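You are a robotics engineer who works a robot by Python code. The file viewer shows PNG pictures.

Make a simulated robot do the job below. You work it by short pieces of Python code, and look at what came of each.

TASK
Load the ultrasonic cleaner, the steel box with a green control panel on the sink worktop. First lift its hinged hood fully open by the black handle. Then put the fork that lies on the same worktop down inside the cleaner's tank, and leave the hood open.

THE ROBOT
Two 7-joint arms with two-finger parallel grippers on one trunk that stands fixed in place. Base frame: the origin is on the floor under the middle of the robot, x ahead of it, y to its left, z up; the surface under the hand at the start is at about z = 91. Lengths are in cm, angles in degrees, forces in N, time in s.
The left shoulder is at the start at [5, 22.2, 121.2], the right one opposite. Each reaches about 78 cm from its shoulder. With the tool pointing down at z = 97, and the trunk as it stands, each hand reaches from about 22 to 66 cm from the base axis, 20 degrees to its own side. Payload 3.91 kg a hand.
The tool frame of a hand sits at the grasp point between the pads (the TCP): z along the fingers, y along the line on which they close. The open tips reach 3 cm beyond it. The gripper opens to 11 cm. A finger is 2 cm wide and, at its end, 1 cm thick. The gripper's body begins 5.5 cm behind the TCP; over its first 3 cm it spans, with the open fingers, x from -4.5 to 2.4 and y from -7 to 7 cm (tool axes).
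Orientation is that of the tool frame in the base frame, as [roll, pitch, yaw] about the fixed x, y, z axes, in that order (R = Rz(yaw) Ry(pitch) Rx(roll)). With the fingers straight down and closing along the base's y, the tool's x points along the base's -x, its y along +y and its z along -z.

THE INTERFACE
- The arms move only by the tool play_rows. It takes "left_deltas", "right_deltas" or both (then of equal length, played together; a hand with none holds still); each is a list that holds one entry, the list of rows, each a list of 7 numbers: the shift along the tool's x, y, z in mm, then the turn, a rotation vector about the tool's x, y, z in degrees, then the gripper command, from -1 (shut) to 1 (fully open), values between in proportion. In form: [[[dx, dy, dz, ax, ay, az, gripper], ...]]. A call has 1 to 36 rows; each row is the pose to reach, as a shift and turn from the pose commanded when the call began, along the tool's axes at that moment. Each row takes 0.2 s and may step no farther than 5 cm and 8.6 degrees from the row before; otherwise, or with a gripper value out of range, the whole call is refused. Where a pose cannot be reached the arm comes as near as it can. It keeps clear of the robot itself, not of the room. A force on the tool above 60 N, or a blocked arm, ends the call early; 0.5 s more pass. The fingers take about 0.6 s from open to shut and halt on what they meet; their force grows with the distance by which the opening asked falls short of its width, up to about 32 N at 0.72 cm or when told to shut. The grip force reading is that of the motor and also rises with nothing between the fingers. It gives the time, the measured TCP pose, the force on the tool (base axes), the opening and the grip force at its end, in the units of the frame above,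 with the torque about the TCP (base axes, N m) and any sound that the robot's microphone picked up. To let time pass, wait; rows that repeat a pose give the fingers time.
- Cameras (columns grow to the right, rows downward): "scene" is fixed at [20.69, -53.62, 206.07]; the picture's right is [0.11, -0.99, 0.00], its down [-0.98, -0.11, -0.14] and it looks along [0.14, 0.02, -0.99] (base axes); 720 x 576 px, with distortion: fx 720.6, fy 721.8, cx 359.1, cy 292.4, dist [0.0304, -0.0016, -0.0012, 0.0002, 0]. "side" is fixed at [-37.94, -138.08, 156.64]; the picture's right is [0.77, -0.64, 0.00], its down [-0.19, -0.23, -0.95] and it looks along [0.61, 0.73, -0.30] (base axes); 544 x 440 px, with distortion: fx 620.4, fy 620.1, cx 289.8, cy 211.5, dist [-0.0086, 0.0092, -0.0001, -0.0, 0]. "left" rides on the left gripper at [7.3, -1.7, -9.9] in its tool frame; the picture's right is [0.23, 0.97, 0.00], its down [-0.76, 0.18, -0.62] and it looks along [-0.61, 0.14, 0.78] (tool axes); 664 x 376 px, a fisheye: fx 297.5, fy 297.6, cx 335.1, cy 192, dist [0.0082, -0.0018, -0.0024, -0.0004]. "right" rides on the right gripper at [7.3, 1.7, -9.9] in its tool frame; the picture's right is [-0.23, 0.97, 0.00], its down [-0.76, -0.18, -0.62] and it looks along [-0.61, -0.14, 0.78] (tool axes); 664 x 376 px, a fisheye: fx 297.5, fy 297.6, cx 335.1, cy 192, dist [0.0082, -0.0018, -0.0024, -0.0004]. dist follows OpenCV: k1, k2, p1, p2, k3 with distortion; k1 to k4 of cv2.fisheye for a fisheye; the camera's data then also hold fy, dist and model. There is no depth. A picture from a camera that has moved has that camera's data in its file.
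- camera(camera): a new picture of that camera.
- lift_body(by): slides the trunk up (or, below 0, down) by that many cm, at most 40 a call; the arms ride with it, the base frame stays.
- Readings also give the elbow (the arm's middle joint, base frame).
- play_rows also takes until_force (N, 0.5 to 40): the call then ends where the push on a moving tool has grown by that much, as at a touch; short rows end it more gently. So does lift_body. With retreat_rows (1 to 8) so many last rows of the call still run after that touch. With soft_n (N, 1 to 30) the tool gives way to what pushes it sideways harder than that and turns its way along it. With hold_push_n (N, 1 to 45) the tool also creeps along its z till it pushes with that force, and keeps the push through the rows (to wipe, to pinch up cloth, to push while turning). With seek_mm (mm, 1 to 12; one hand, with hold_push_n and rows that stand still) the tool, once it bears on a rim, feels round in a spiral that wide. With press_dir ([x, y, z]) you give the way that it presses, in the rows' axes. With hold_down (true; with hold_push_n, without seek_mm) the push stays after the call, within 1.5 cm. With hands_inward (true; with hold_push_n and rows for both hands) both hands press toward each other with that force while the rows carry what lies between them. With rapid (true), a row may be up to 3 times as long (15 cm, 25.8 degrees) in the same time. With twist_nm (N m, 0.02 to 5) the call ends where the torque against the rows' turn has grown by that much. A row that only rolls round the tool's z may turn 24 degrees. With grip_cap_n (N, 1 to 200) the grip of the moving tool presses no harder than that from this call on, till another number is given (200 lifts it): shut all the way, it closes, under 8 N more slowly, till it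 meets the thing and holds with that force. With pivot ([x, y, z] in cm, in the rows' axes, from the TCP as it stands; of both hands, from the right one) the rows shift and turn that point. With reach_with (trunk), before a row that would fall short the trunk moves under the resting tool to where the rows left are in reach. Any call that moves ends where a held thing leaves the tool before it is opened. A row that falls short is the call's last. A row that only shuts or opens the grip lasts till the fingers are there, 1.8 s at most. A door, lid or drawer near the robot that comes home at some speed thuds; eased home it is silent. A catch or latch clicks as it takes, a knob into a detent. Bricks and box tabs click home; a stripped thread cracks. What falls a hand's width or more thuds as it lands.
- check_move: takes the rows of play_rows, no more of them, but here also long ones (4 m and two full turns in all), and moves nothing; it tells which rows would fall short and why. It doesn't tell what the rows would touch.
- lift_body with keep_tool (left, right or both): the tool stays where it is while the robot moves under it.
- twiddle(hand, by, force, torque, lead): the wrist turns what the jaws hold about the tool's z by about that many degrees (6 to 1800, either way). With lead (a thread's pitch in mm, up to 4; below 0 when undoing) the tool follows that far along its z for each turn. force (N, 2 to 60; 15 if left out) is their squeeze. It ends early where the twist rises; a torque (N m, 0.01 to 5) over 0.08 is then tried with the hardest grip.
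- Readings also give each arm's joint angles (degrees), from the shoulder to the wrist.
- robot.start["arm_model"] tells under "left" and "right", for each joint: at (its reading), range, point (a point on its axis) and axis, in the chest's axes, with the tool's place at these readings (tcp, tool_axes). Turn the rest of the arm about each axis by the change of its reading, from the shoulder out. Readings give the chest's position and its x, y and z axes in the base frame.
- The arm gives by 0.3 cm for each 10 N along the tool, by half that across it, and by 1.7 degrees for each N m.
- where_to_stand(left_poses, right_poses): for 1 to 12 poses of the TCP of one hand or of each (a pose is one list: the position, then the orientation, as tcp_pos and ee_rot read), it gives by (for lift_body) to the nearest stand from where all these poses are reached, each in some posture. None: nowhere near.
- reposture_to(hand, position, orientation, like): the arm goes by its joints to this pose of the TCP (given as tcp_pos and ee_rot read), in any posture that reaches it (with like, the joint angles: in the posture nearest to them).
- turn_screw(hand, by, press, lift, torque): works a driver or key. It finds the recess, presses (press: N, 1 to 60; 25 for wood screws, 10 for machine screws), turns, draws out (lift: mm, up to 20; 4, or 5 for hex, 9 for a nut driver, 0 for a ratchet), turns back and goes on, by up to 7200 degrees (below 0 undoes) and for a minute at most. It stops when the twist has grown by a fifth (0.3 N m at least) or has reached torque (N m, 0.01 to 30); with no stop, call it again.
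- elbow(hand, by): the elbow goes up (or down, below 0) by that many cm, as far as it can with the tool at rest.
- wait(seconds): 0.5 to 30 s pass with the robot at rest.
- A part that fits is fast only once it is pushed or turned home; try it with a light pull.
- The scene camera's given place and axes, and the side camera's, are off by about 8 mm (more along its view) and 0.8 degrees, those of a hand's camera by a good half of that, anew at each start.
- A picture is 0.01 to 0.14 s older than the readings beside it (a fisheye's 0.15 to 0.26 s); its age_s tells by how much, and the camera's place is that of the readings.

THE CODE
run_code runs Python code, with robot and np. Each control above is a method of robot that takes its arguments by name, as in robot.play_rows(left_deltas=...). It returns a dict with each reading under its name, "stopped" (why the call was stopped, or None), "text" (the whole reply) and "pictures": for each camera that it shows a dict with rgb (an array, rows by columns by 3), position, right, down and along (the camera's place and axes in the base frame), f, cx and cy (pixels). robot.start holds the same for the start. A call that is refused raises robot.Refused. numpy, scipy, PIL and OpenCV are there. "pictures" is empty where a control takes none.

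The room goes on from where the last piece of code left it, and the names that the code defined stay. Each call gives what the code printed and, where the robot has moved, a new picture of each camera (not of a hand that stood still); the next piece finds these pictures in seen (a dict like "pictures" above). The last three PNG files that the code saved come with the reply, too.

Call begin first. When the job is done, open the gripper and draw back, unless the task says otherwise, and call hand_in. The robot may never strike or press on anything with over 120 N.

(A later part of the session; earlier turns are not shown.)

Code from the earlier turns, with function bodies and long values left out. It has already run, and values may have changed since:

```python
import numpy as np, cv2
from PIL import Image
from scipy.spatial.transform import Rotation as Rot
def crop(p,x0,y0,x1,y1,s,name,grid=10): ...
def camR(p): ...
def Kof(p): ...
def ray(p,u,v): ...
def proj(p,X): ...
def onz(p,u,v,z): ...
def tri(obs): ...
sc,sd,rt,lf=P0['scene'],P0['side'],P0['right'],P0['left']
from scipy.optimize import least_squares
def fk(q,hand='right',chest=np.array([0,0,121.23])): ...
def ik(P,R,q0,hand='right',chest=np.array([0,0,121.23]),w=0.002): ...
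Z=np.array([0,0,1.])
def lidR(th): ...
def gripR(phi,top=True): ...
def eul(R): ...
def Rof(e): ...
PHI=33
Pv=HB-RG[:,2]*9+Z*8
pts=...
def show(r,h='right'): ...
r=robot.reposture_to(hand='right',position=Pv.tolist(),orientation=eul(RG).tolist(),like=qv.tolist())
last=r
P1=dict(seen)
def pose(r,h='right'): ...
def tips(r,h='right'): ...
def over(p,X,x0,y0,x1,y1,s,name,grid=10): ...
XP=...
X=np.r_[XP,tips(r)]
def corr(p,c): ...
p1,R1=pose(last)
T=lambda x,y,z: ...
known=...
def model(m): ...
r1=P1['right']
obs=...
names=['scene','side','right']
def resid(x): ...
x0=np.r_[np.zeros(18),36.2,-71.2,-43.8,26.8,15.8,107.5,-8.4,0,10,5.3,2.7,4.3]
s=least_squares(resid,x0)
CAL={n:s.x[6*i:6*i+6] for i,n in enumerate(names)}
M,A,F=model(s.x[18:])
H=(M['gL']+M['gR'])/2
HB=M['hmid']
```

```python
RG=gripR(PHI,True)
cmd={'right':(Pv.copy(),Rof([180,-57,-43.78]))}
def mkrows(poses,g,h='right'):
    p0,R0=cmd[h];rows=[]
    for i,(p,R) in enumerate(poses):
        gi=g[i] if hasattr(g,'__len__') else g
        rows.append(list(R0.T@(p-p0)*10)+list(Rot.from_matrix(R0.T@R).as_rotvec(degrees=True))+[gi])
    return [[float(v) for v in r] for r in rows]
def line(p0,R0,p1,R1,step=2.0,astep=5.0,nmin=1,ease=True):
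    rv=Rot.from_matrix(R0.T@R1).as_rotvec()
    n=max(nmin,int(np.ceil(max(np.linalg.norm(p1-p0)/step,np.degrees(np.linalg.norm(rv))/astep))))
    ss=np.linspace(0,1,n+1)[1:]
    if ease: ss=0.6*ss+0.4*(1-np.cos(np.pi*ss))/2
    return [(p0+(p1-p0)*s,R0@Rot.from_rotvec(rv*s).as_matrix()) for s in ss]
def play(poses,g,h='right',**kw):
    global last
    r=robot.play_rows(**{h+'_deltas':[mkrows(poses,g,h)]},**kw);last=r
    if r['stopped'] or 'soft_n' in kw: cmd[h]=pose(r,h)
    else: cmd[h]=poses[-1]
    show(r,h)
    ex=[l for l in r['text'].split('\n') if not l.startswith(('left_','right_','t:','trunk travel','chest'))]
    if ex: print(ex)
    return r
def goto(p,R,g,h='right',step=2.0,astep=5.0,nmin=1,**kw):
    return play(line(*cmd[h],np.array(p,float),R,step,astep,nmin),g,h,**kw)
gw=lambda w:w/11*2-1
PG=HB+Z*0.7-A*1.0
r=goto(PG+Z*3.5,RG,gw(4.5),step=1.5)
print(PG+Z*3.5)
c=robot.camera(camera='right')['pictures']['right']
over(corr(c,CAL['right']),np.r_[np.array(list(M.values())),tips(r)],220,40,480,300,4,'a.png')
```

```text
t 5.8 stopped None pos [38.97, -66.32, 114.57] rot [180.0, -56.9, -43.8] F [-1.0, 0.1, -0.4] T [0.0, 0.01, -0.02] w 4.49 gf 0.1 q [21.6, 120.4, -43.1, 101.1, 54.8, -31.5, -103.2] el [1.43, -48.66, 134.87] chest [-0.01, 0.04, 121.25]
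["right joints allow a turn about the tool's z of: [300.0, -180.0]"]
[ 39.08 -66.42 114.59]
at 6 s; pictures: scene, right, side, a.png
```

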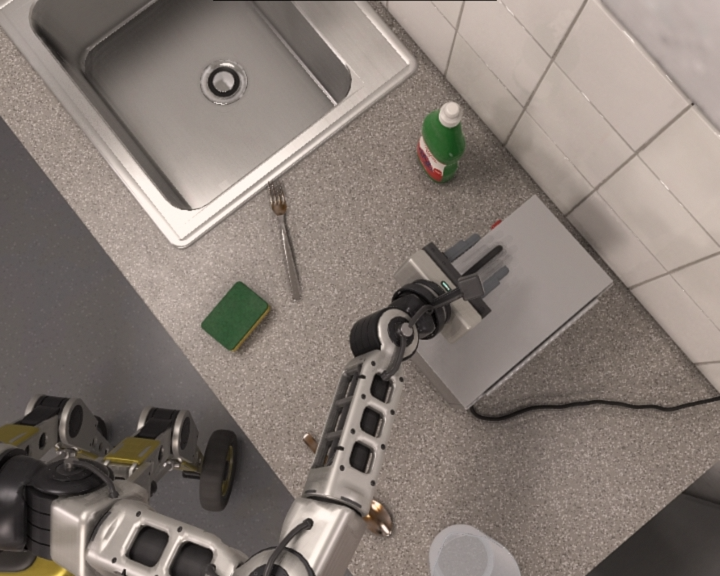

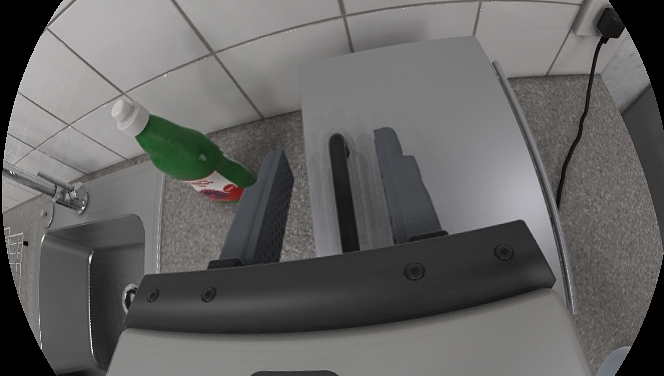

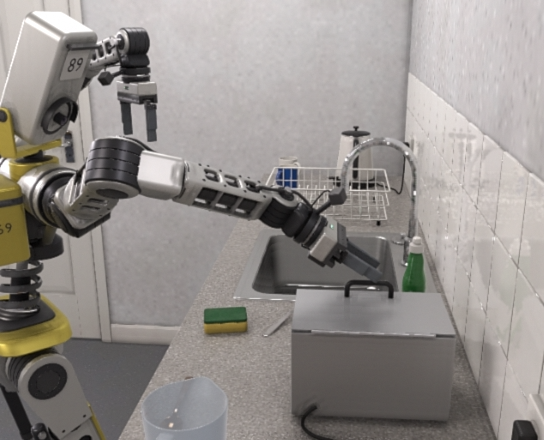

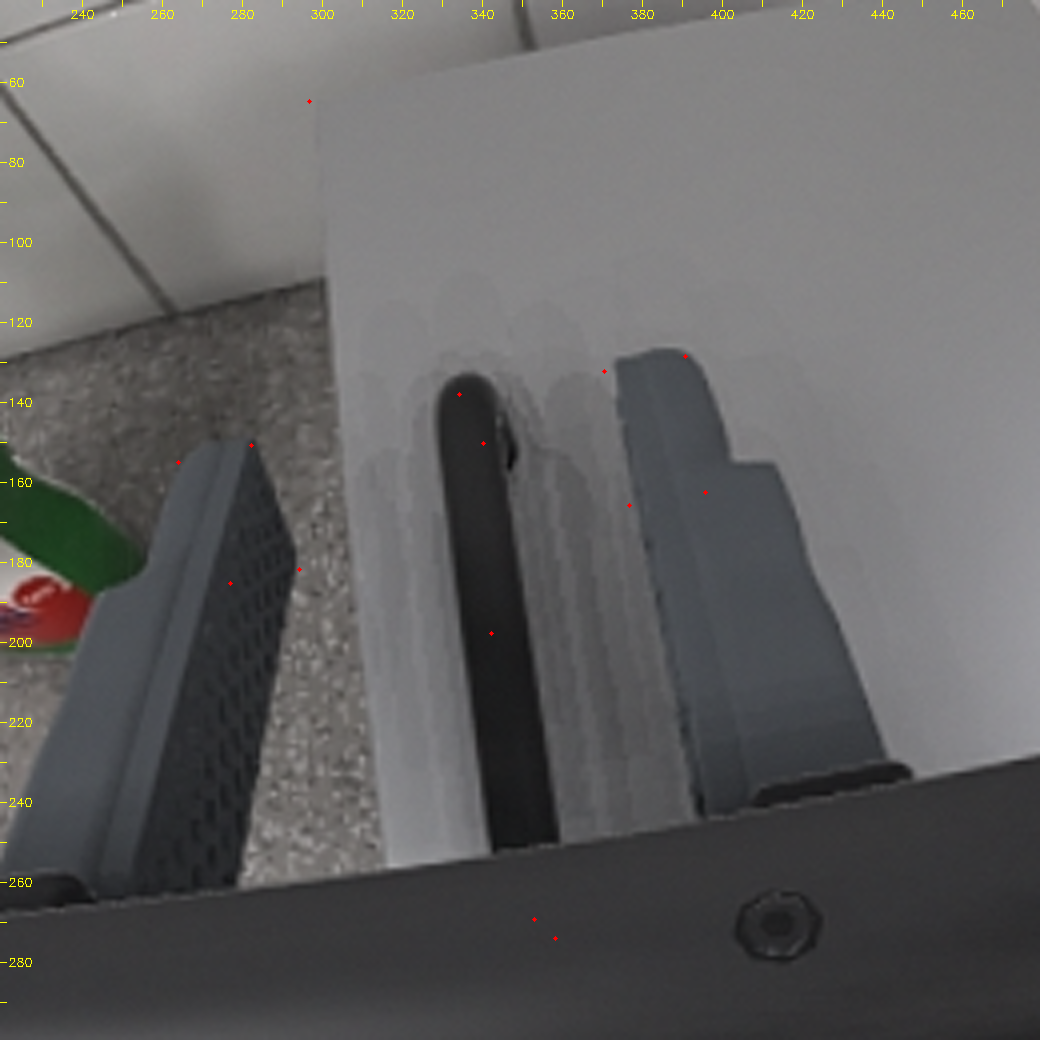

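```python
PG=PG-F*0.05
r=goto(PG,RG,gw(4.5),step=0.5,until_force=4)
def arc(p0,R0,ths): return [(H+lidR(t)@(p0-H),lidR(t)@R0) for t in ths]
c=robot.check_move(right_deltas=[mkrows(arc(PG,RG,np.arange(5,121,5)),-1)])
print(c['text'])
c=robot.camera(camera='side')['pictures']['side']
crop(c,280,190,420,330,6,'a.png')
```

```text
t 7.7 stopped None pos [39.14, -66.47, 111.1] rot [-179.8, -56.9, -43.9] F [0.2, 0.4, -0.9] T [0.0, -0.01, -0.03] w 4.49 gf 0.1 q [23.5, 115.9, -47.0, 101.5, 45.5, -32.3, -97.2] el [1.53, -49.22, 132.42] chest [-0.01, 0.04, 121.25]
["right joints allow a turn about the tool's z of: [300.0, -190.0]"]
every row is in reach
at 8 s; pictures: scene, right, side, a.png
```

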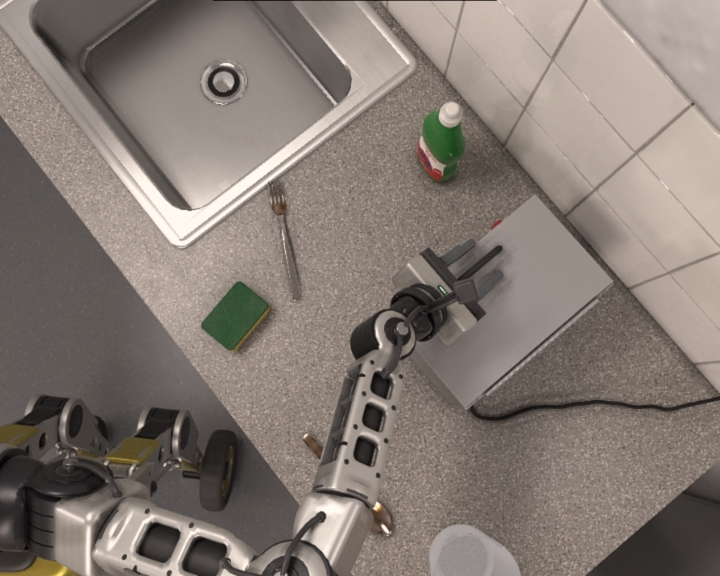

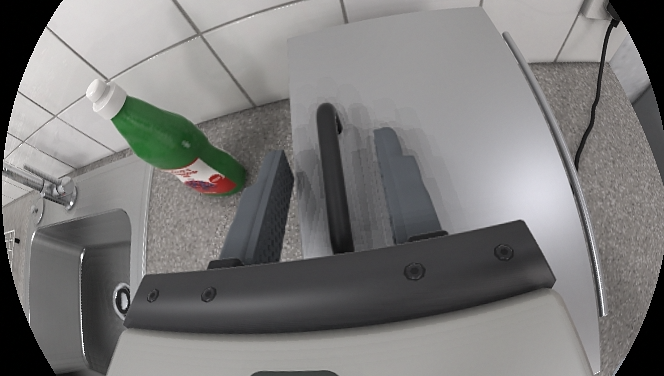

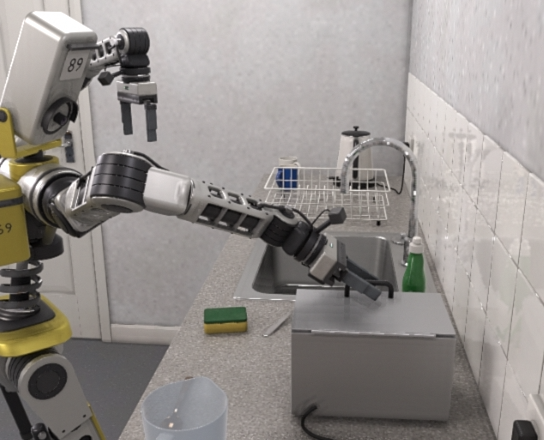

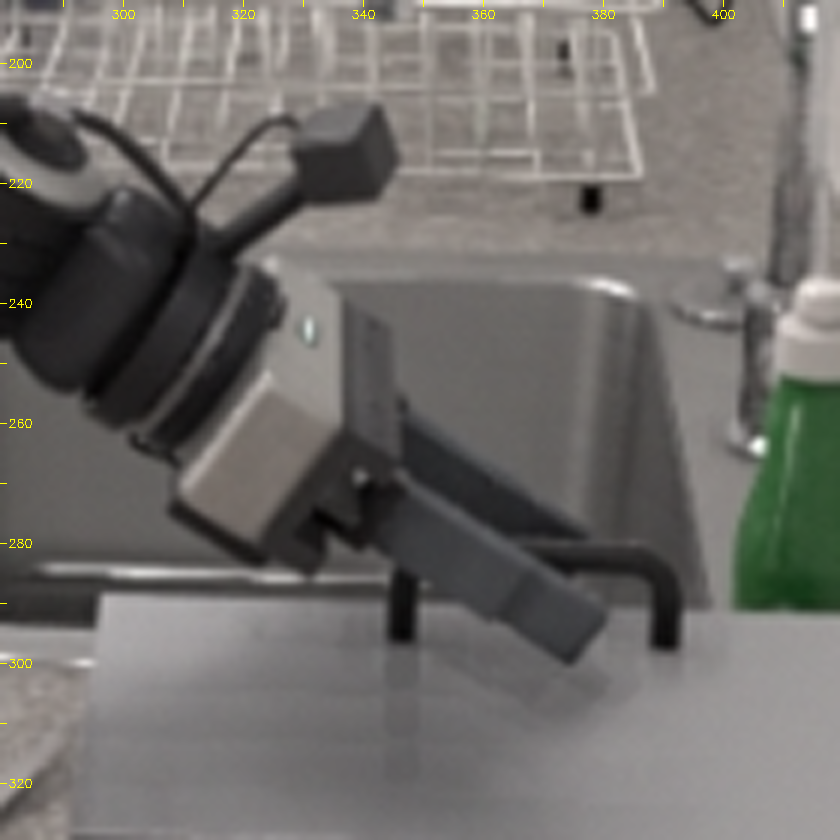

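```python
r=play([cmd['right']]*4,[gw(3.5),gw(2.5),gw(1.8),gw(1.8)])
r=play([cmd['right']]*5,-1,grip_cap_n=18)
r=robot.wait(seconds=0.6);show(r)
```

```text
t 9.0 stopped None pos [39.12, -66.5, 111.11] rot [-180.0, -56.9, -43.6] F [-0.1, -0.5, 0.1] T [0.01, 0.01, -0.02] w 1.82 gf 0.1 q [23.5, 116.1, -47.3, 101.4, 45.6, -31.5, -97.5] el [1.41, -49.53, 132.39] chest [-0.01, 0.04, 121.25]
["right joints allow a turn about the tool's z of: [300.0, -190.0]"]
t 10.6 stopped None pos [39.05, -66.43, 111.04] rot [-180.0, -57.0, -43.9] F [-1.5, -1.5, -0.1] T [0.02, 0.03, -0.03] w 0.98 gf 19.2 q [23.5, 116.1, -47.2, 101.4, 45.6, -32.0, -97.2] el [1.53, -49.69, 132.64] chest [-0.03, 0.01, 121.25]
["right joints allow a turn about the tool's z of: [300.0, -190.0]"]
t 11.2 stopped None pos [39.05, -66.43, 111.04] rot [-180.0, -57.0, -43.9] F [-1.4, -1.8, -0.9] T [0.01, 0.03, -0.06] w 0.98 gf 19.0 q [23.5, 116.1, -47.2, 101.4, 45.6, -32.0, -97.2] el [1.53, -49.69, 132.64] chest [-0.03, 0.01, 121.25]
at 11 s; pictures: scene, right, side
```

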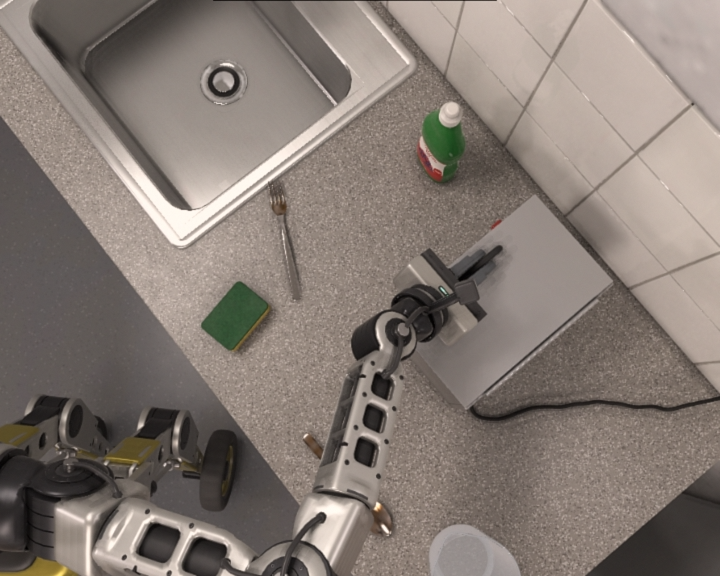

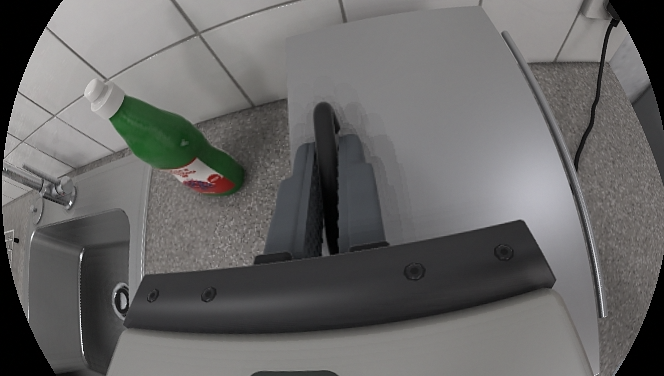

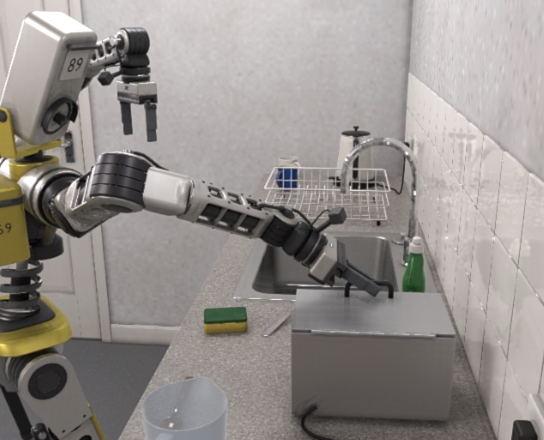

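```python
PG0=PG-F*0.04
def rep(th,r):
    f=np.array(r['right_ft_force']);L=lidR(th)
    print('  th',th,'F along/radial/normal',f@A,f@(L@F),f@(L@Z))
TH=0
def swing(to,step=2.5,uf=10):
    global TH
    n=int(np.ceil(abs(to-TH)/step));ths=list(np.linspace(TH,to,n+1)[1:])+[to,to]
    r=play(arc(PG0,RG,ths),-1,until_force=uf)
    p,R=pose(r);d=p-H;d0=PG0-H
    TH=to if not r['stopped'] else np.degrees(np.arctan2(d@Z,d@F)-np.arctan2(d0@Z,d0@F))
    rep(TH,r);return r
r=swing(10,2)
if not r['stopped']: r=swing(30)
```

```text
t 12.8 stopped None pos [38.63, -67.05, 113.34] rot [-162.1, -55.6, -58.7] F [1.2, 0.0, -2.6] T [0.03, 0.01, -0.02] w 0.98 gf 19.4 q [26.3, 119.8, -50.1, 99.7, 55.9, -22.6, -98.5] el [0.22, -49.01, 133.75] chest [0.09, 0.05, 121.19]
["right joints allow a turn about the tool's z of: [300.0, -220.0]"]
  th 10 F along/radial/normal 0.8688859661647792 0.3636103026307584 -2.70422349772031
t 15.4 stopped None pos [36.72, -68.93, 117.51] rot [-133.1, -46.3, -81.5] F [2.8, 0.2, 0.3] T [-0.01, 0.03, -0.01] w 0.98 gf 19.2 q [2.6, 137.3, -57.1, 93.2, 78.8, 18.4, -84.5] el [4.99, -43.9, 141.83] chest [0.01, 0.01, 121.24]
["right joints allow a turn about the tool's z of: [260.0, -210.0]"]
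  th 30 F along/radial/normal 1.8894556331362997 1.9479065764958778 -0.7782142247823619
at 15 s; pictures: scene, right, side
```

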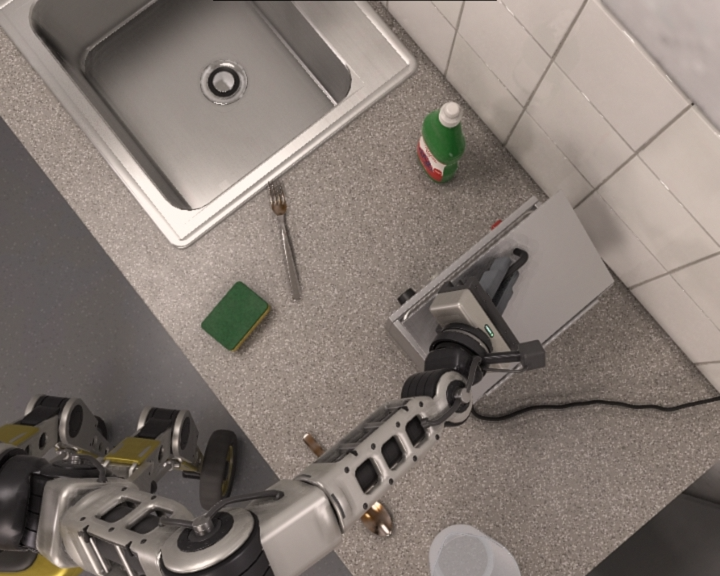

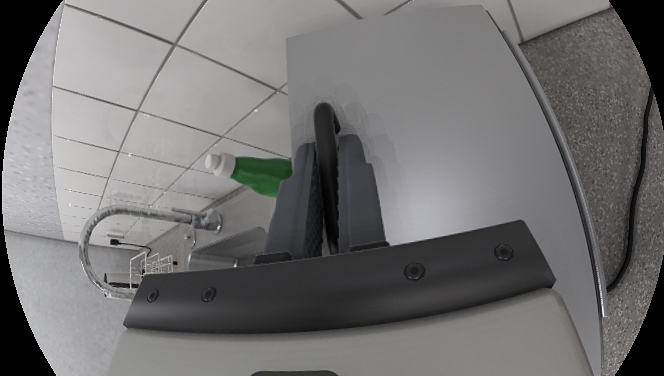

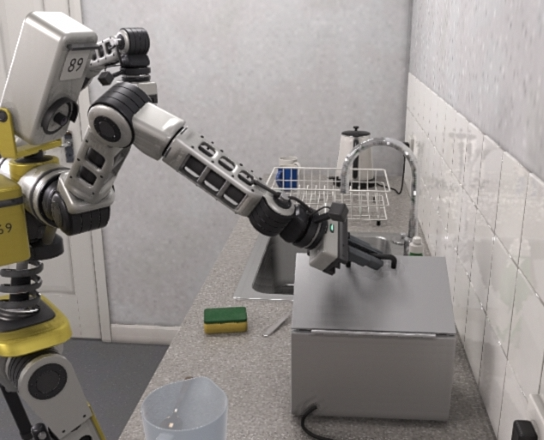

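```python
r=swing(55,uf=8)
if not r['stopped']: r=swing(80,uf=8)
```

```text
t 18.4 stopped None pos [33.18, -72.56, 121.07] rot [-111.0, -28.8, -95.0] F [0.8, 1.9, 0.8] T [0.14, 0.04, 0.02] w 0.98 gf 19.2 q [5.4, 133.5, -67.8, 81.0, 71.9, 42.4, -56.9] el [3.98, -45.03, 140.2] chest [-0.01, 0.04, 121.23]
["right joints allow a turn about the tool's z of: [230.0, -200.0]"]
  th 55 F along/radial/normal -0.731219757747905 1.7608993543851206 -1.120067466541708
t 21.4 stopped None pos [29.11, -76.95, 122.01] rot [-95.5, -8.3, -99.9] F [1.7, 0.8, 2.4] T [0.05, -0.05, 0.03] w 0.98 gf 18.9 q [12.4, 122.8, -77.5, 64.8, 73.8, 60.5, -36.6] el [2.15, -48.24, 135.47] chest [-0.02, 0.05, 121.24]
["right joints allow a turn about the tool's z of: [210.0, -140.0]"]
  th 80 F along/radial/normal 0.6791419670740304 2.667733648488028 -1.3084201807078526
at 21 s; pictures: scene, right, side
```

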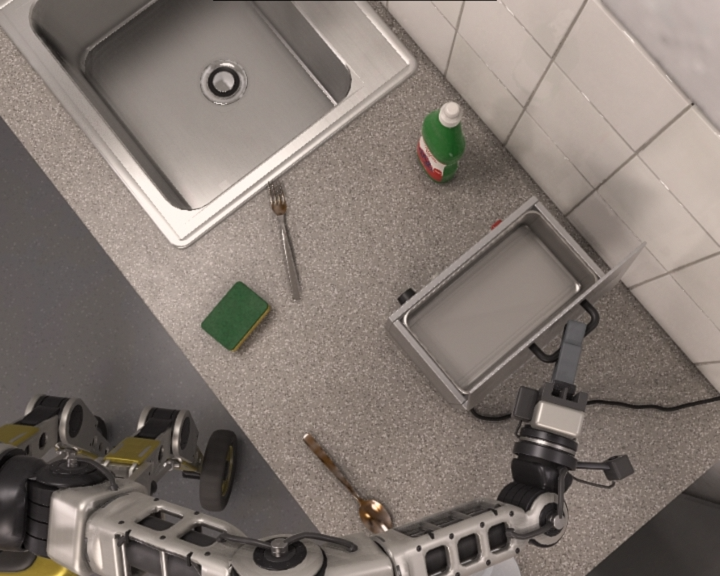

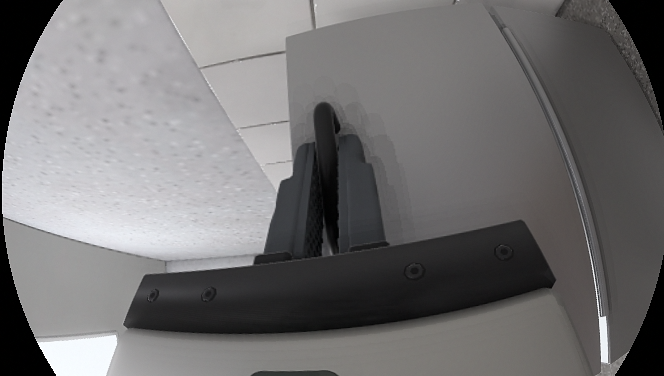

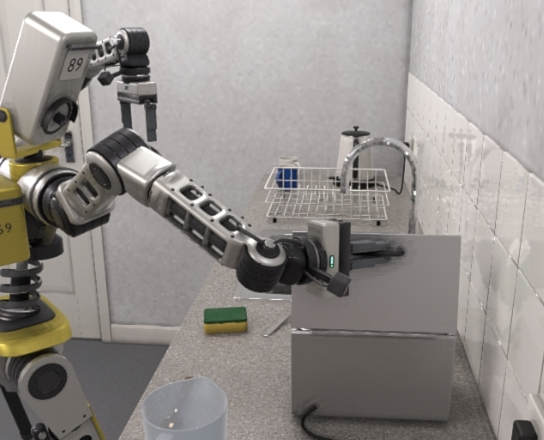

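```python
for to in (90,97,104):
    r=swing(to,step=0.8,uf=3)
    if r['stopped']: break
r=robot.wait(seconds=0.8);show(r);rep(TH,r)
```

```text
t 24.6 stopped None pos [27.3, -78.62, 121.71] rot [-89.9, -0.1, -100.5] F [-1.2, 1.2, 2.5] T [0.08, -0.05, -0.01] w 0.98 gf 19.7 q [16.6, 117.6, -81.7, 58.0, 76.0, 65.7, -29.0] el [1.8, -49.73, 132.89] chest [-0.12, 0.12, 121.26]
["right joints allow a turn about the tool's z of: [200.0, -150.0]"]
  th 90 F along/radial/normal -1.6965556936538895 2.5000000000000004 -0.041216238675668655
t 27.0 stopped stopped in row 9 (right hand): the force on the tool changed by as much as was asked; the commanded pose now lies on the row's line, as far along as the tool got pos [26.27, -79.64, 121.44] rot [-86.7, 4.8, -100.4] F [-1.2, -0.7, 2.0] T [0.05, 0.05, 0.03] w 0.98 gf 18.9 q [19.3, 114.2, -84.6, 53.4, 77.8, 68.7, -24.2] el [1.73, -50.07, 131.03] chest [-0.13, 0.11, 121.26]
["right joints allow a turn about the tool's z of: [190.0, -150.0]", "stopped in row 9 (right hand): the force on the tool changed by as much as was asked; the commanded pose now lies on the row's line, as far along as the tool got"]
  th 95.77930547251118 F along/radial/normal -0.3860786251294649 2.1242163721519027 1.1263427983966308
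t 27.8 stopped None pos [26.27, -79.63, 121.45] rot [-86.7, 4.9, -100.4] F [-1.2, 0.5, 4.1] T [0.02, 0.04, 0.01] w 0.98 gf 18.4 q [19.3, 114.2, -84.6, 53.4, 77.8, 68.7, -24.3] el [1.99, -50.12, 131.33] chest [-0.12, 0.11, 121.26]
  th 95.77930547251118 F along/radial/normal -1.213748352618575 4.126048206599846 0.05040965512569161
at 28 s; pictures: scene, right, side
```

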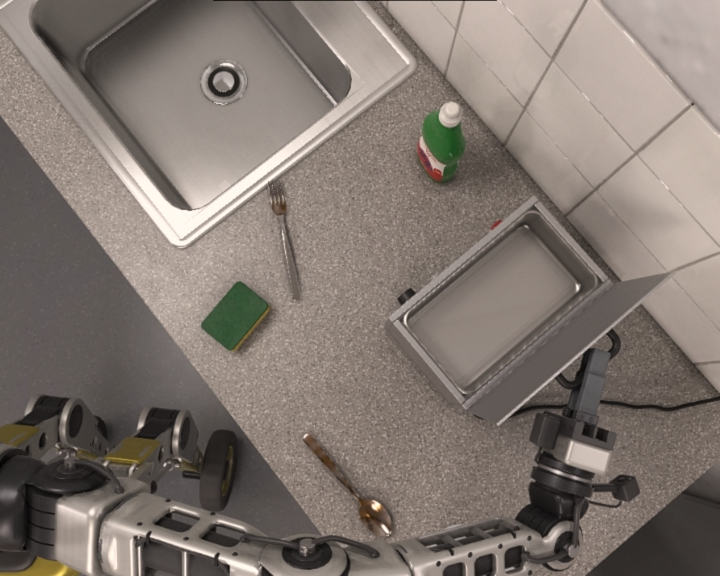

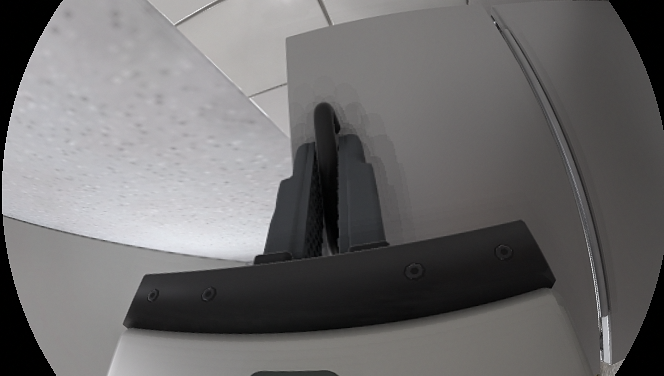

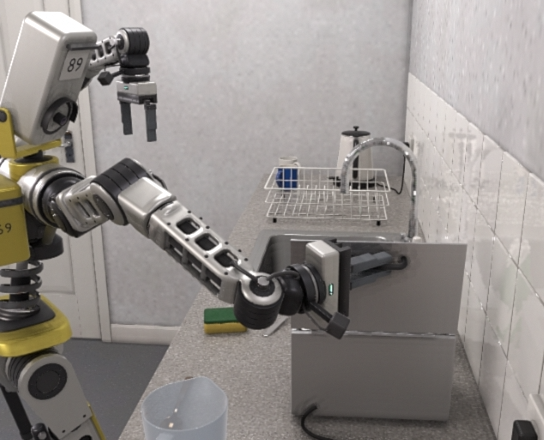

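```python
PG0=PG0+F*0.04
for to in (98,100,102,104,106,108,110):
    r=swing(to,step=0.7,uf=5)
    st=r['stopped']
    r=robot.wait(seconds=0.6);rep(TH,r)
    fn=np.array(r['right_ft_force'])@(lidR(TH)@Z)
    if st or fn<-2.5: break
```

```text
t 29.1 stopped None pos [25.93, -80.06, 121.2] rot [-85.2, 7.0, -100.2] F [-3.7, 1.2, 4.7] T [0.1, 0.02, 0.03] w 0.98 gf 19.1 q [20.3, 112.7, -85.7, 51.6, 78.7, 69.8, -22.2] el [1.98, -50.48, 130.42] chest [-0.16, 0.16, 121.26]
["right joints allow a turn about the tool's z of: [190.0, -150.0]"]
  th 98 F along/radial/normal -3.5067347898305132 4.888501569975293 1.0126023474895944
  th 98 F along/radial/normal -4.289474845923005 4.222199198577084 1.3013222021193838
t 31.1 stopped None pos [25.76, -80.38, 121.05] rot [-84.4, 8.5, -100.0] F [-4.1, 0.9, 3.6] T [-0.06, -0.05, 0.06] w 0.98 gf 18.7 q [21.1, 111.6, -86.8, 50.0, 79.3, 70.8, -20.6] el [1.78, -50.86, 129.44] chest [-0.16, 0.15, 121.26]
["right joints allow a turn about the tool's z of: [190.0, -150.0]"]
  th 100 F along/radial/normal -3.5894460133464947 3.923202306994563 1.518012179023439
  th 100 F along/radial/normal -3.034231508464116 4.5901236181756895 1.8450485963543868
t 33.0 stopped stopped in row 4 (right hand): the force on the tool changed by as much as was asked; the commanded pose now lies on the row's line, as far along as the tool got pos [25.61, -80.53, 120.82] rot [-83.4, 9.8, -100.0] F [0.0, 3.4, 1.7] T [0.06, 0.08, -0.07] w 0.98 gf 19.5 q [22.0, 111.3, -87.5, 49.8, 80.0, 71.1, -19.8] el [1.79, -50.64, 129.42] chest [-0.1, 0.15, 121.25]
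["right joints allow a turn about the tool's z of: [190.0, -150.0]", "stopped in row 4 (right hand): the force on the tool changed by as much as was asked; the commanded pose now lies on the row's line, as far along as the tool got"]
  th 100.86284560295573 F along/radial/normal -2.3450642278858127 1.2055822369844693 -2.7381097927142815
  th 100.86284560295573 F along/radial/normal -1.8622568868504983 2.479599878232088 -2.4664921916051776
at 34 s; pictures: scene, right, side
```

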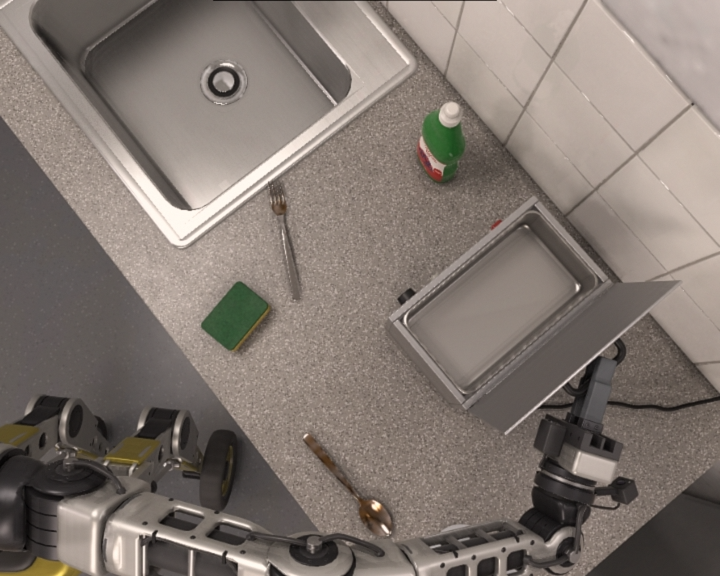

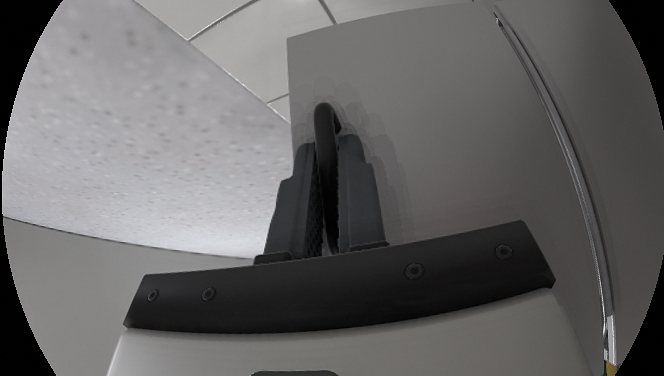

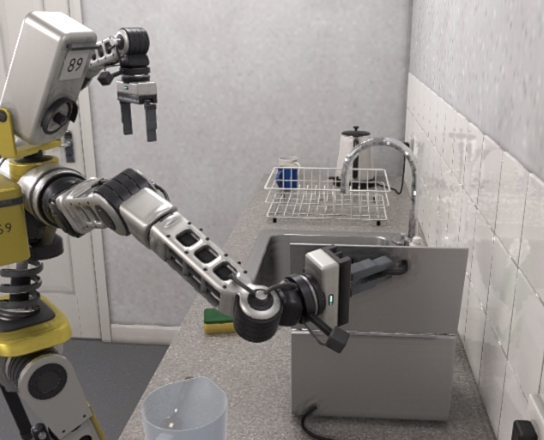

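```python
th0=TH
r=swing(TH+0.8,step=0.2,uf=3)
r=robot.wait(seconds=0.8);rep(TH,r);show(r)
c=robot.camera(camera='scene')['pictures']['scene']
crop(c,370,170,700,450,3,'a.png')
```

```text
t 34.7 stopped stopped in row 3 (right hand): the force on the tool changed by as much as was asked; the commanded pose now lies on the row's line, as far along as the tool got pos [25.61, -80.54, 120.82] rot [-83.7, 9.4, -100.0] F [0.2, 1.4, 2.7] T [0.04, 0.0, 0.0] w 0.98 gf 19.8 q [21.8, 111.3, -87.4, 49.6, 79.7, 71.1, -20.1] el [2.1, -50.68, 129.59] chest [-0.1, 0.14, 121.26]
["right joints allow a turn about the tool's z of: [190.0, -150.0]", "stopped in row 3 (right hand): the force on the tool changed by as much as was asked; the commanded pose now lies on the row's line, as far along as the tool got"]
  th 100.88974993232938 F along/radial/normal -0.8208003543764988 2.4338112637691904 -1.640990405397189
  th 100.88974993232938 F along/radial/normal -0.8311044140454161 2.219341733959052 -1.167813221736187
t 35.5 stopped None pos [25.61, -80.54, 120.82] rot [-83.7, 9.4, -100.0] F [-0.1, 1.1, 2.4] T [0.03, 0.04, 0.02] w 0.98 gf 18.8 q [21.8, 111.3, -87.4, 49.6, 79.7, 71.1, -20.1] el [2.1, -50.68, 129.59] chest [-0.1, 0.14, 121.26]
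at 35 s; pictures: scene, side, a.png
```

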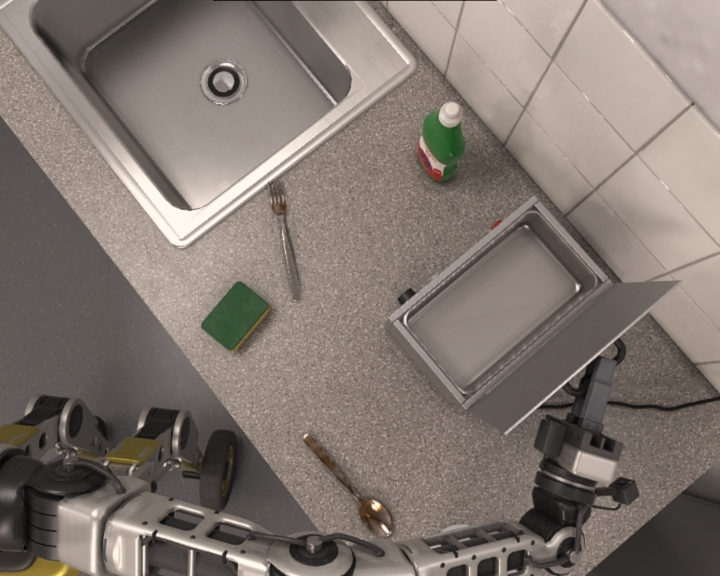

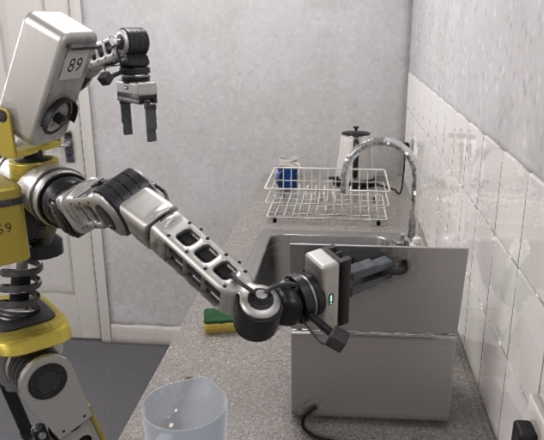

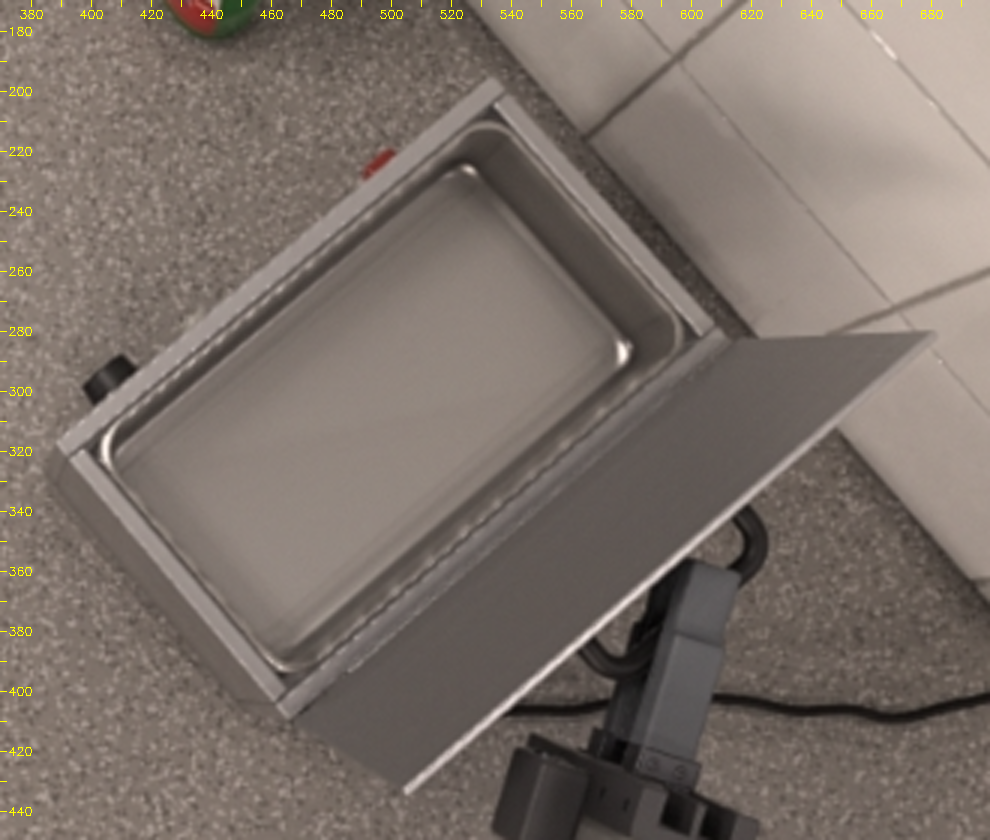

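```python
p,R=cmd['right'];pb=p.copy();nrm=lidR(TH)@Z
r=play([(p+nrm*d,R) for d in (0.03,0.06,0.09,0.09,0.09)],-1)
r=robot.wait(seconds=0.6);rep(TH,r);print((np.array(r['right_tcp_pos'])-pb)@nrm)
r=play([(p+nrm*d,R) for d in (0.05,0.02,0.0,0.0)],-1);rep(TH,r)
```

```text
t 36.5 stopped None pos [25.61, -80.54, 120.82] rot [-83.7, 9.4, -100.0] F [0.2, 2.2, 2.6] T [0.03, 0.01, 0.07] w 0.98 gf 19.4 q [21.8, 111.3, -87.4, 49.6, 79.7, 71.1, -20.1] el [2.1, -50.68, 129.59] chest [-0.1, 0.14, 121.26]
["right joints allow a turn about the tool's z of: [190.0, -150.0]"]
  th 100.88974993232938 F along/radial/normal -0.8070616081512759 1.8359773637450418 -2.1018655238773207
0.0
t 38.0 stopped None pos [25.61, -80.54, 120.82] rot [-83.7, 9.4, -100.0] F [-0.5, 1.8, 2.2] T [0.08, 0.06, 0.03] w 0.98 gf 19.3 q [21.8, 111.3, -87.4, 49.6, 79.7, 71.1, -20.1] el [2.1, -50.68, 129.59] chest [-0.1, 0.14, 121.26]
["right joints allow a turn about the tool's z of: [190.0, -150.0]"]
  th 100.88974993232938 F along/radial/normal -1.60354041046899 1.9793102738093622 -1.3568304949350347
at 38 s; pictures: scene, side
```

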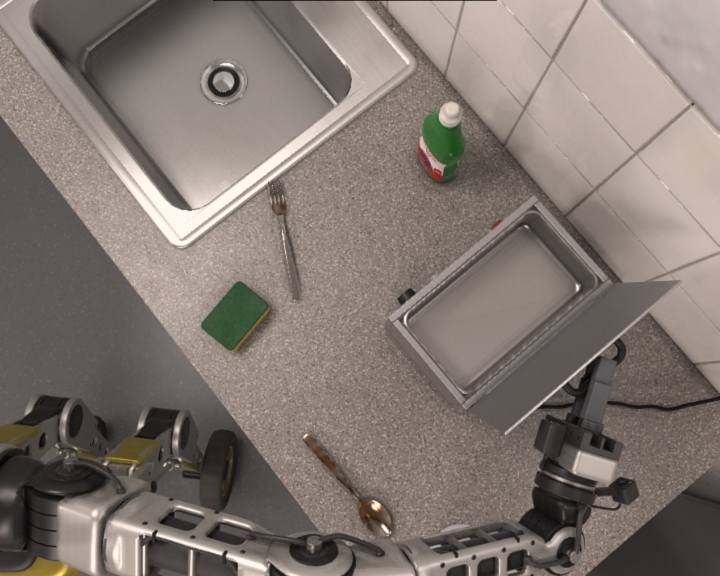

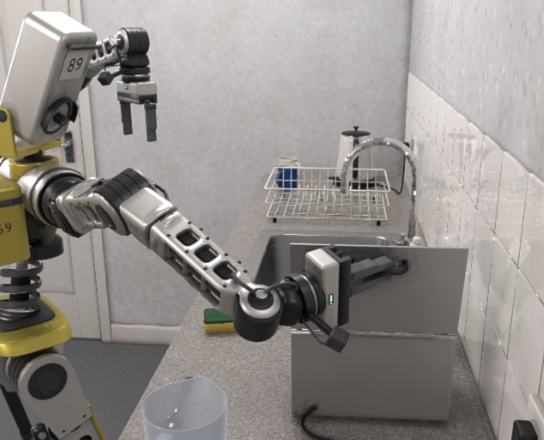

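```python
r=swing(TH+2.0,step=0.25,uf=6)
r=robot.wait(seconds=0.8);rep(TH,r);show(r)
print((np.array(r['right_tcp_pos'])-pb)@nrm)
c=robot.camera(camera='scene')['pictures']['scene']
crop(c,370,170,700,450,3,'a.png')
```

```text
t 40.3 stopped None pos [25.29, -80.77, 120.79] rot [-83.1, 10.5, -99.8] F [0.9, 4.8, 2.3] T [-0.16, -0.11, -0.01] w 0.98 gf 19.7 q [22.4, 110.2, -88.3, 47.8, 80.1, 72.0, -18.3] el [1.9, -50.86, 129.04] chest [0.08, 0.2, 121.21]
["right joints allow a turn about the tool's z of: [190.0, -150.0]"]
  th 102.88974993232938 F along/radial/normal -2.659014435332857 1.3282583132328083 -4.506148253888171
  th 102.88974993232938 F along/radial/normal -3.7245137737009966 1.8572199578957334 -4.436071592919273
t 41.1 stopped None pos [25.28, -80.78, 120.78] rot [-83.1, 10.5, -99.6] F [0.0, 5.4, 2.8] T [-0.09, -0.08, 0.0] w 0.98 gf 19.3 q [22.4, 110.1, -88.3, 47.7, 80.1, 72.0, -18.2] el [1.84, -51.1, 128.97] chest [0.08, 0.2, 121.21]
0.4017152043726272
at 41 s; pictures: scene, side, a.png
```

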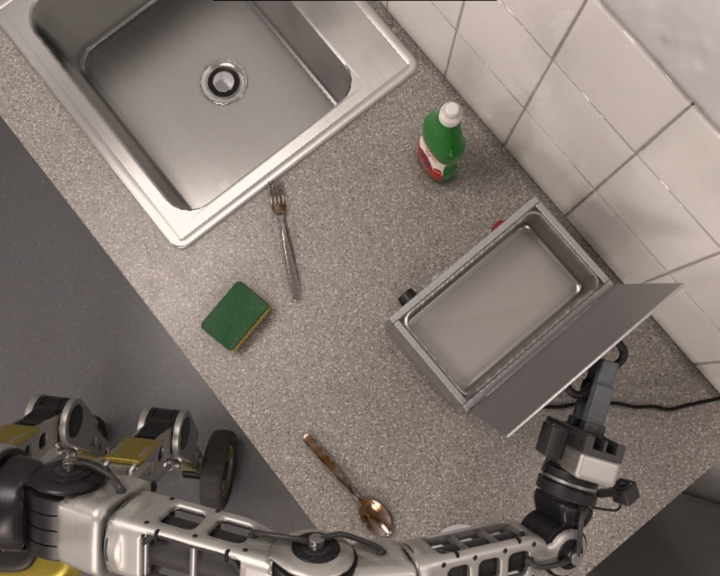

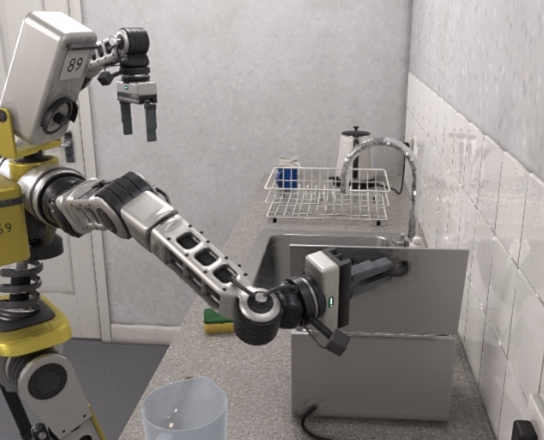

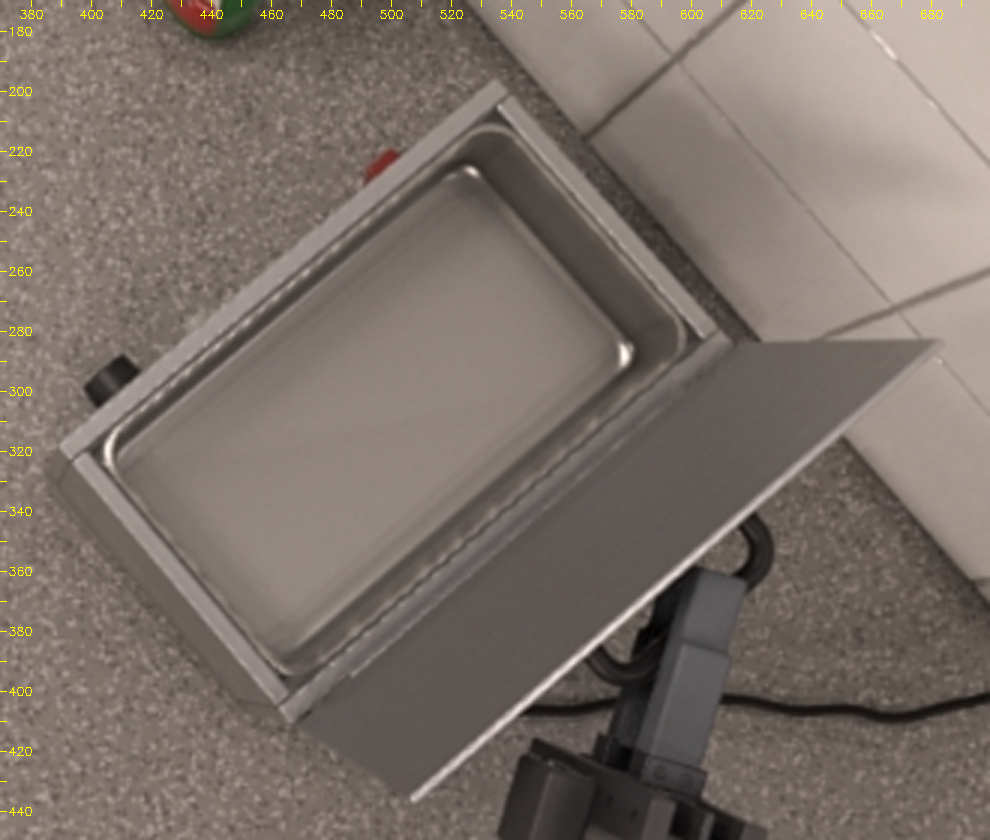

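```python
r=play(arc(PG0,RG,[102.5,102.1,101.7,101.3,101.0,100.7,100.7,100.7]),-1);TH=100.7
r=robot.wait(seconds=0.6);rep(TH,r)
r=play([cmd['right']]*6,[gw(1.2),gw(1.8),gw(2.5),gw(3.5),gw(4.0),gw(4.0)])
c=robot.camera(camera='scene')['pictures']['scene']
crop(c,370,170,700,450,3,'a.png')
```

```text
t 42.8 stopped None pos [25.52, -80.56, 120.93] rot [-84.1, 9.1, -100.1] F [-2.0, 2.6, 1.0] T [-0.04, -0.15, -0.01] w 0.98 gf 18.8 q [21.9, 111.5, -87.3, 49.8, 79.2, 70.7, -20.2] el [1.53, -50.53, 129.85] chest [-0.05, 0.14, 121.19]
["right joints allow a turn about the tool's z of: [190.0, -150.0]"]
  th 100.7 F along/radial/normal -3.2586011192825666 -0.35521341214832325 0.2744852951258967
t 45.4 stopped None pos [25.8, -80.45, 120.9] rot [-84.2, 9.1, -100.3] F [0.5, -0.3, 0.5] T [0.01, 0.01, -0.04] w 3.99 gf 0.2 q [21.9, 111.5, -87.1, 50.0, 79.2, 70.5, -20.3] el [1.53, -50.53, 129.85] chest [-0.01, 0.1, 121.2]
["right joints allow a turn about the tool's z of: [190.0, -150.0]"]
at 45 s; pictures: scene, right, side, a.png
```

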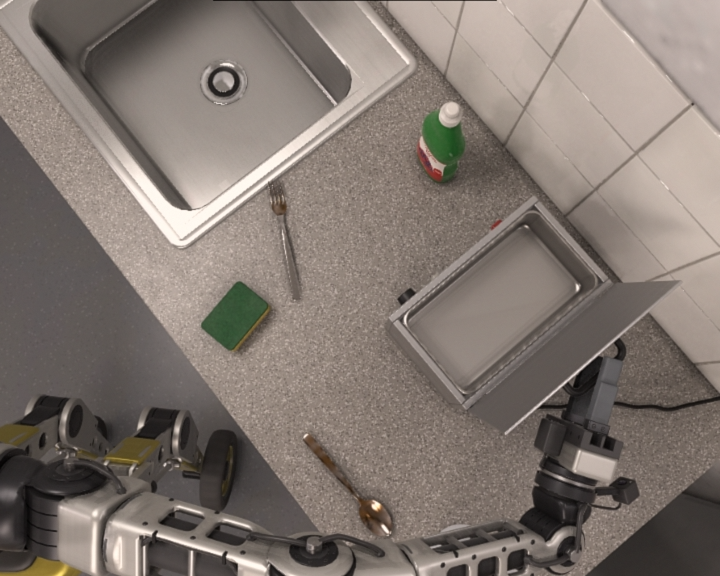

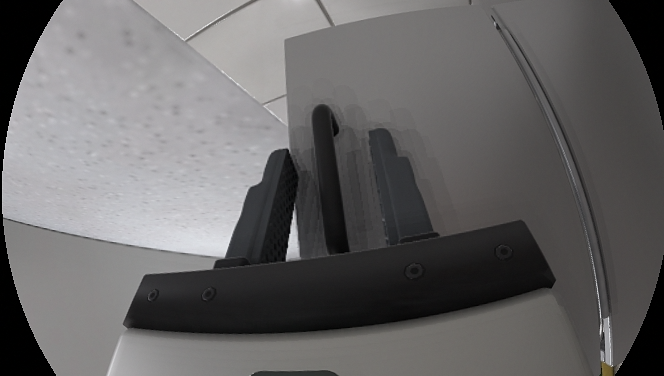

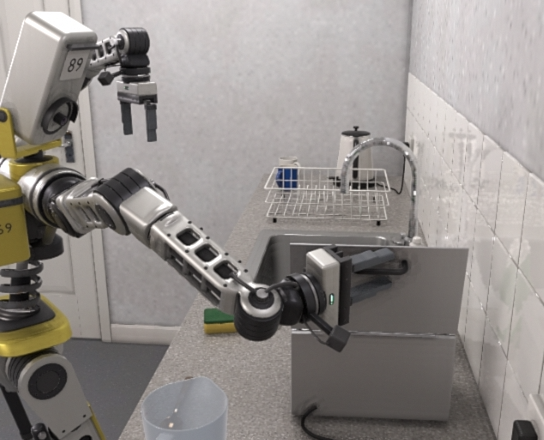

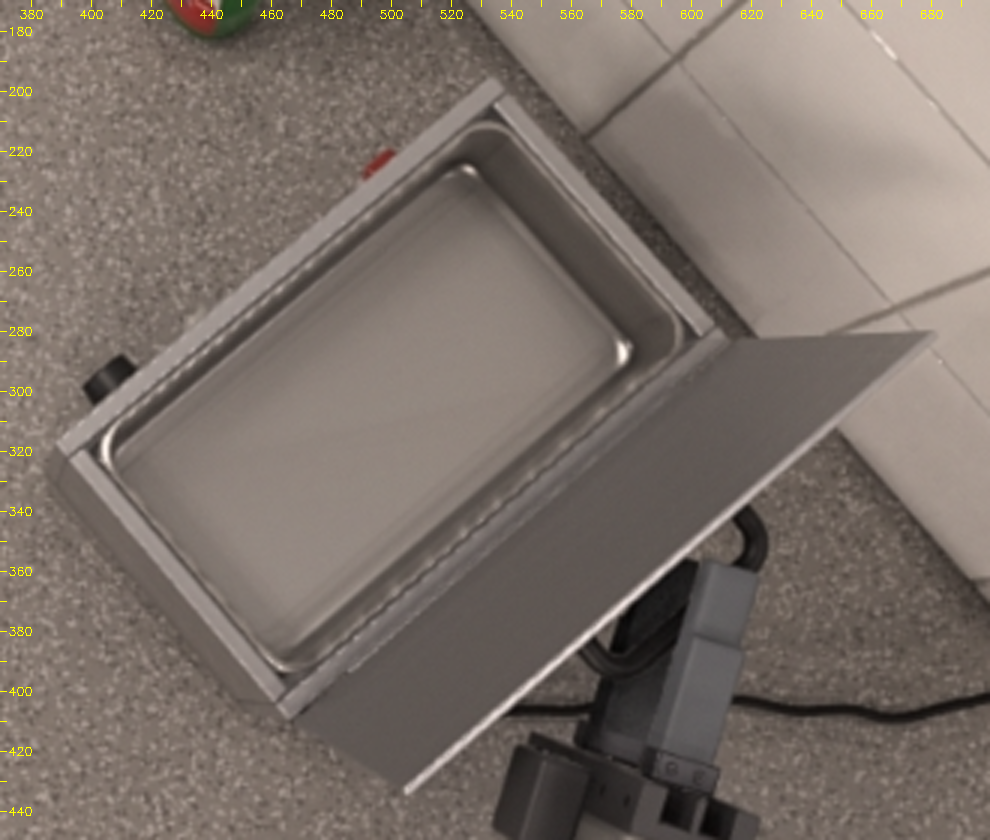

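```python
p,R=cmd['right'];nrm=lidR(TH)@Z
w1=p+nrm*2.5-R[:,2]*2.5
w2=w1+Z*16-A*1.0
path=line(p,R,w1,R,0.7)+line(w1,R,w2,R,2.0)
print(w1,w2,len(path))
q=np.array(last['right_joint angles'])
for pp,RR in path[::2]:
    q,e=ik(pp,RR,q);print(pp,q.round(0),round(e,2),fk(q)[2][3].round(0),fk(q)[2][5].round(0))
print(robot.check_move(right_deltas=[mkrows(path,gw(4))])['text'])
```

```text
[ 21.51 -81.82 120.13] [ 20.79 -81.13 136.13] 16
[ 25.21 -80.66 120.77] [ 22. 111. -88.  49.  80.  71. -20.] 0.0 [  2. -51. 130.] [  7. -77. 119.]
[ 23.94 -81.06 120.55] [ 23. 111. -92.  47.  80.  74. -19.] 0.0 [  2. -51. 129.] [  5. -77. 119.]
[ 22.53 -81.5  120.31] [ 25. 110. -96.  44.  82.  76. -18.] 0.0 [  1. -51. 128.] [  4. -78. 118.]
[ 21.51 -81.82 120.13] [ 26. 109. -99.  42.  83.  78. -17.] 0.0 [  1. -51. 128.] [  3. -78. 118.]
[ 21.38 -81.7  123.01] [ 24. 112. -96.  43.  81.  77. -14.] 0.0 [  1. -51. 130.] [  3. -78. 121.]
[ 21.2  -81.53 127.04] [ 21. 116. -92.  44.  80.  76. -10.] 0.0 [  1. -50. 132.] [  3. -78. 125.]
[ 21.01 -81.34 131.33] [ 19. 119. -89.  42.  80.  76.  -5.] 0.0 [  1. -49. 133.] [  2. -78. 129.]
[ 20.85 -81.19 134.87] [ 16. 121. -88.  38.  79.  76.   1.] 0.0 [  1. -49. 134.] [  2. -78. 133.]
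every row is in reach
at 45 s; pictures: scene, side
```

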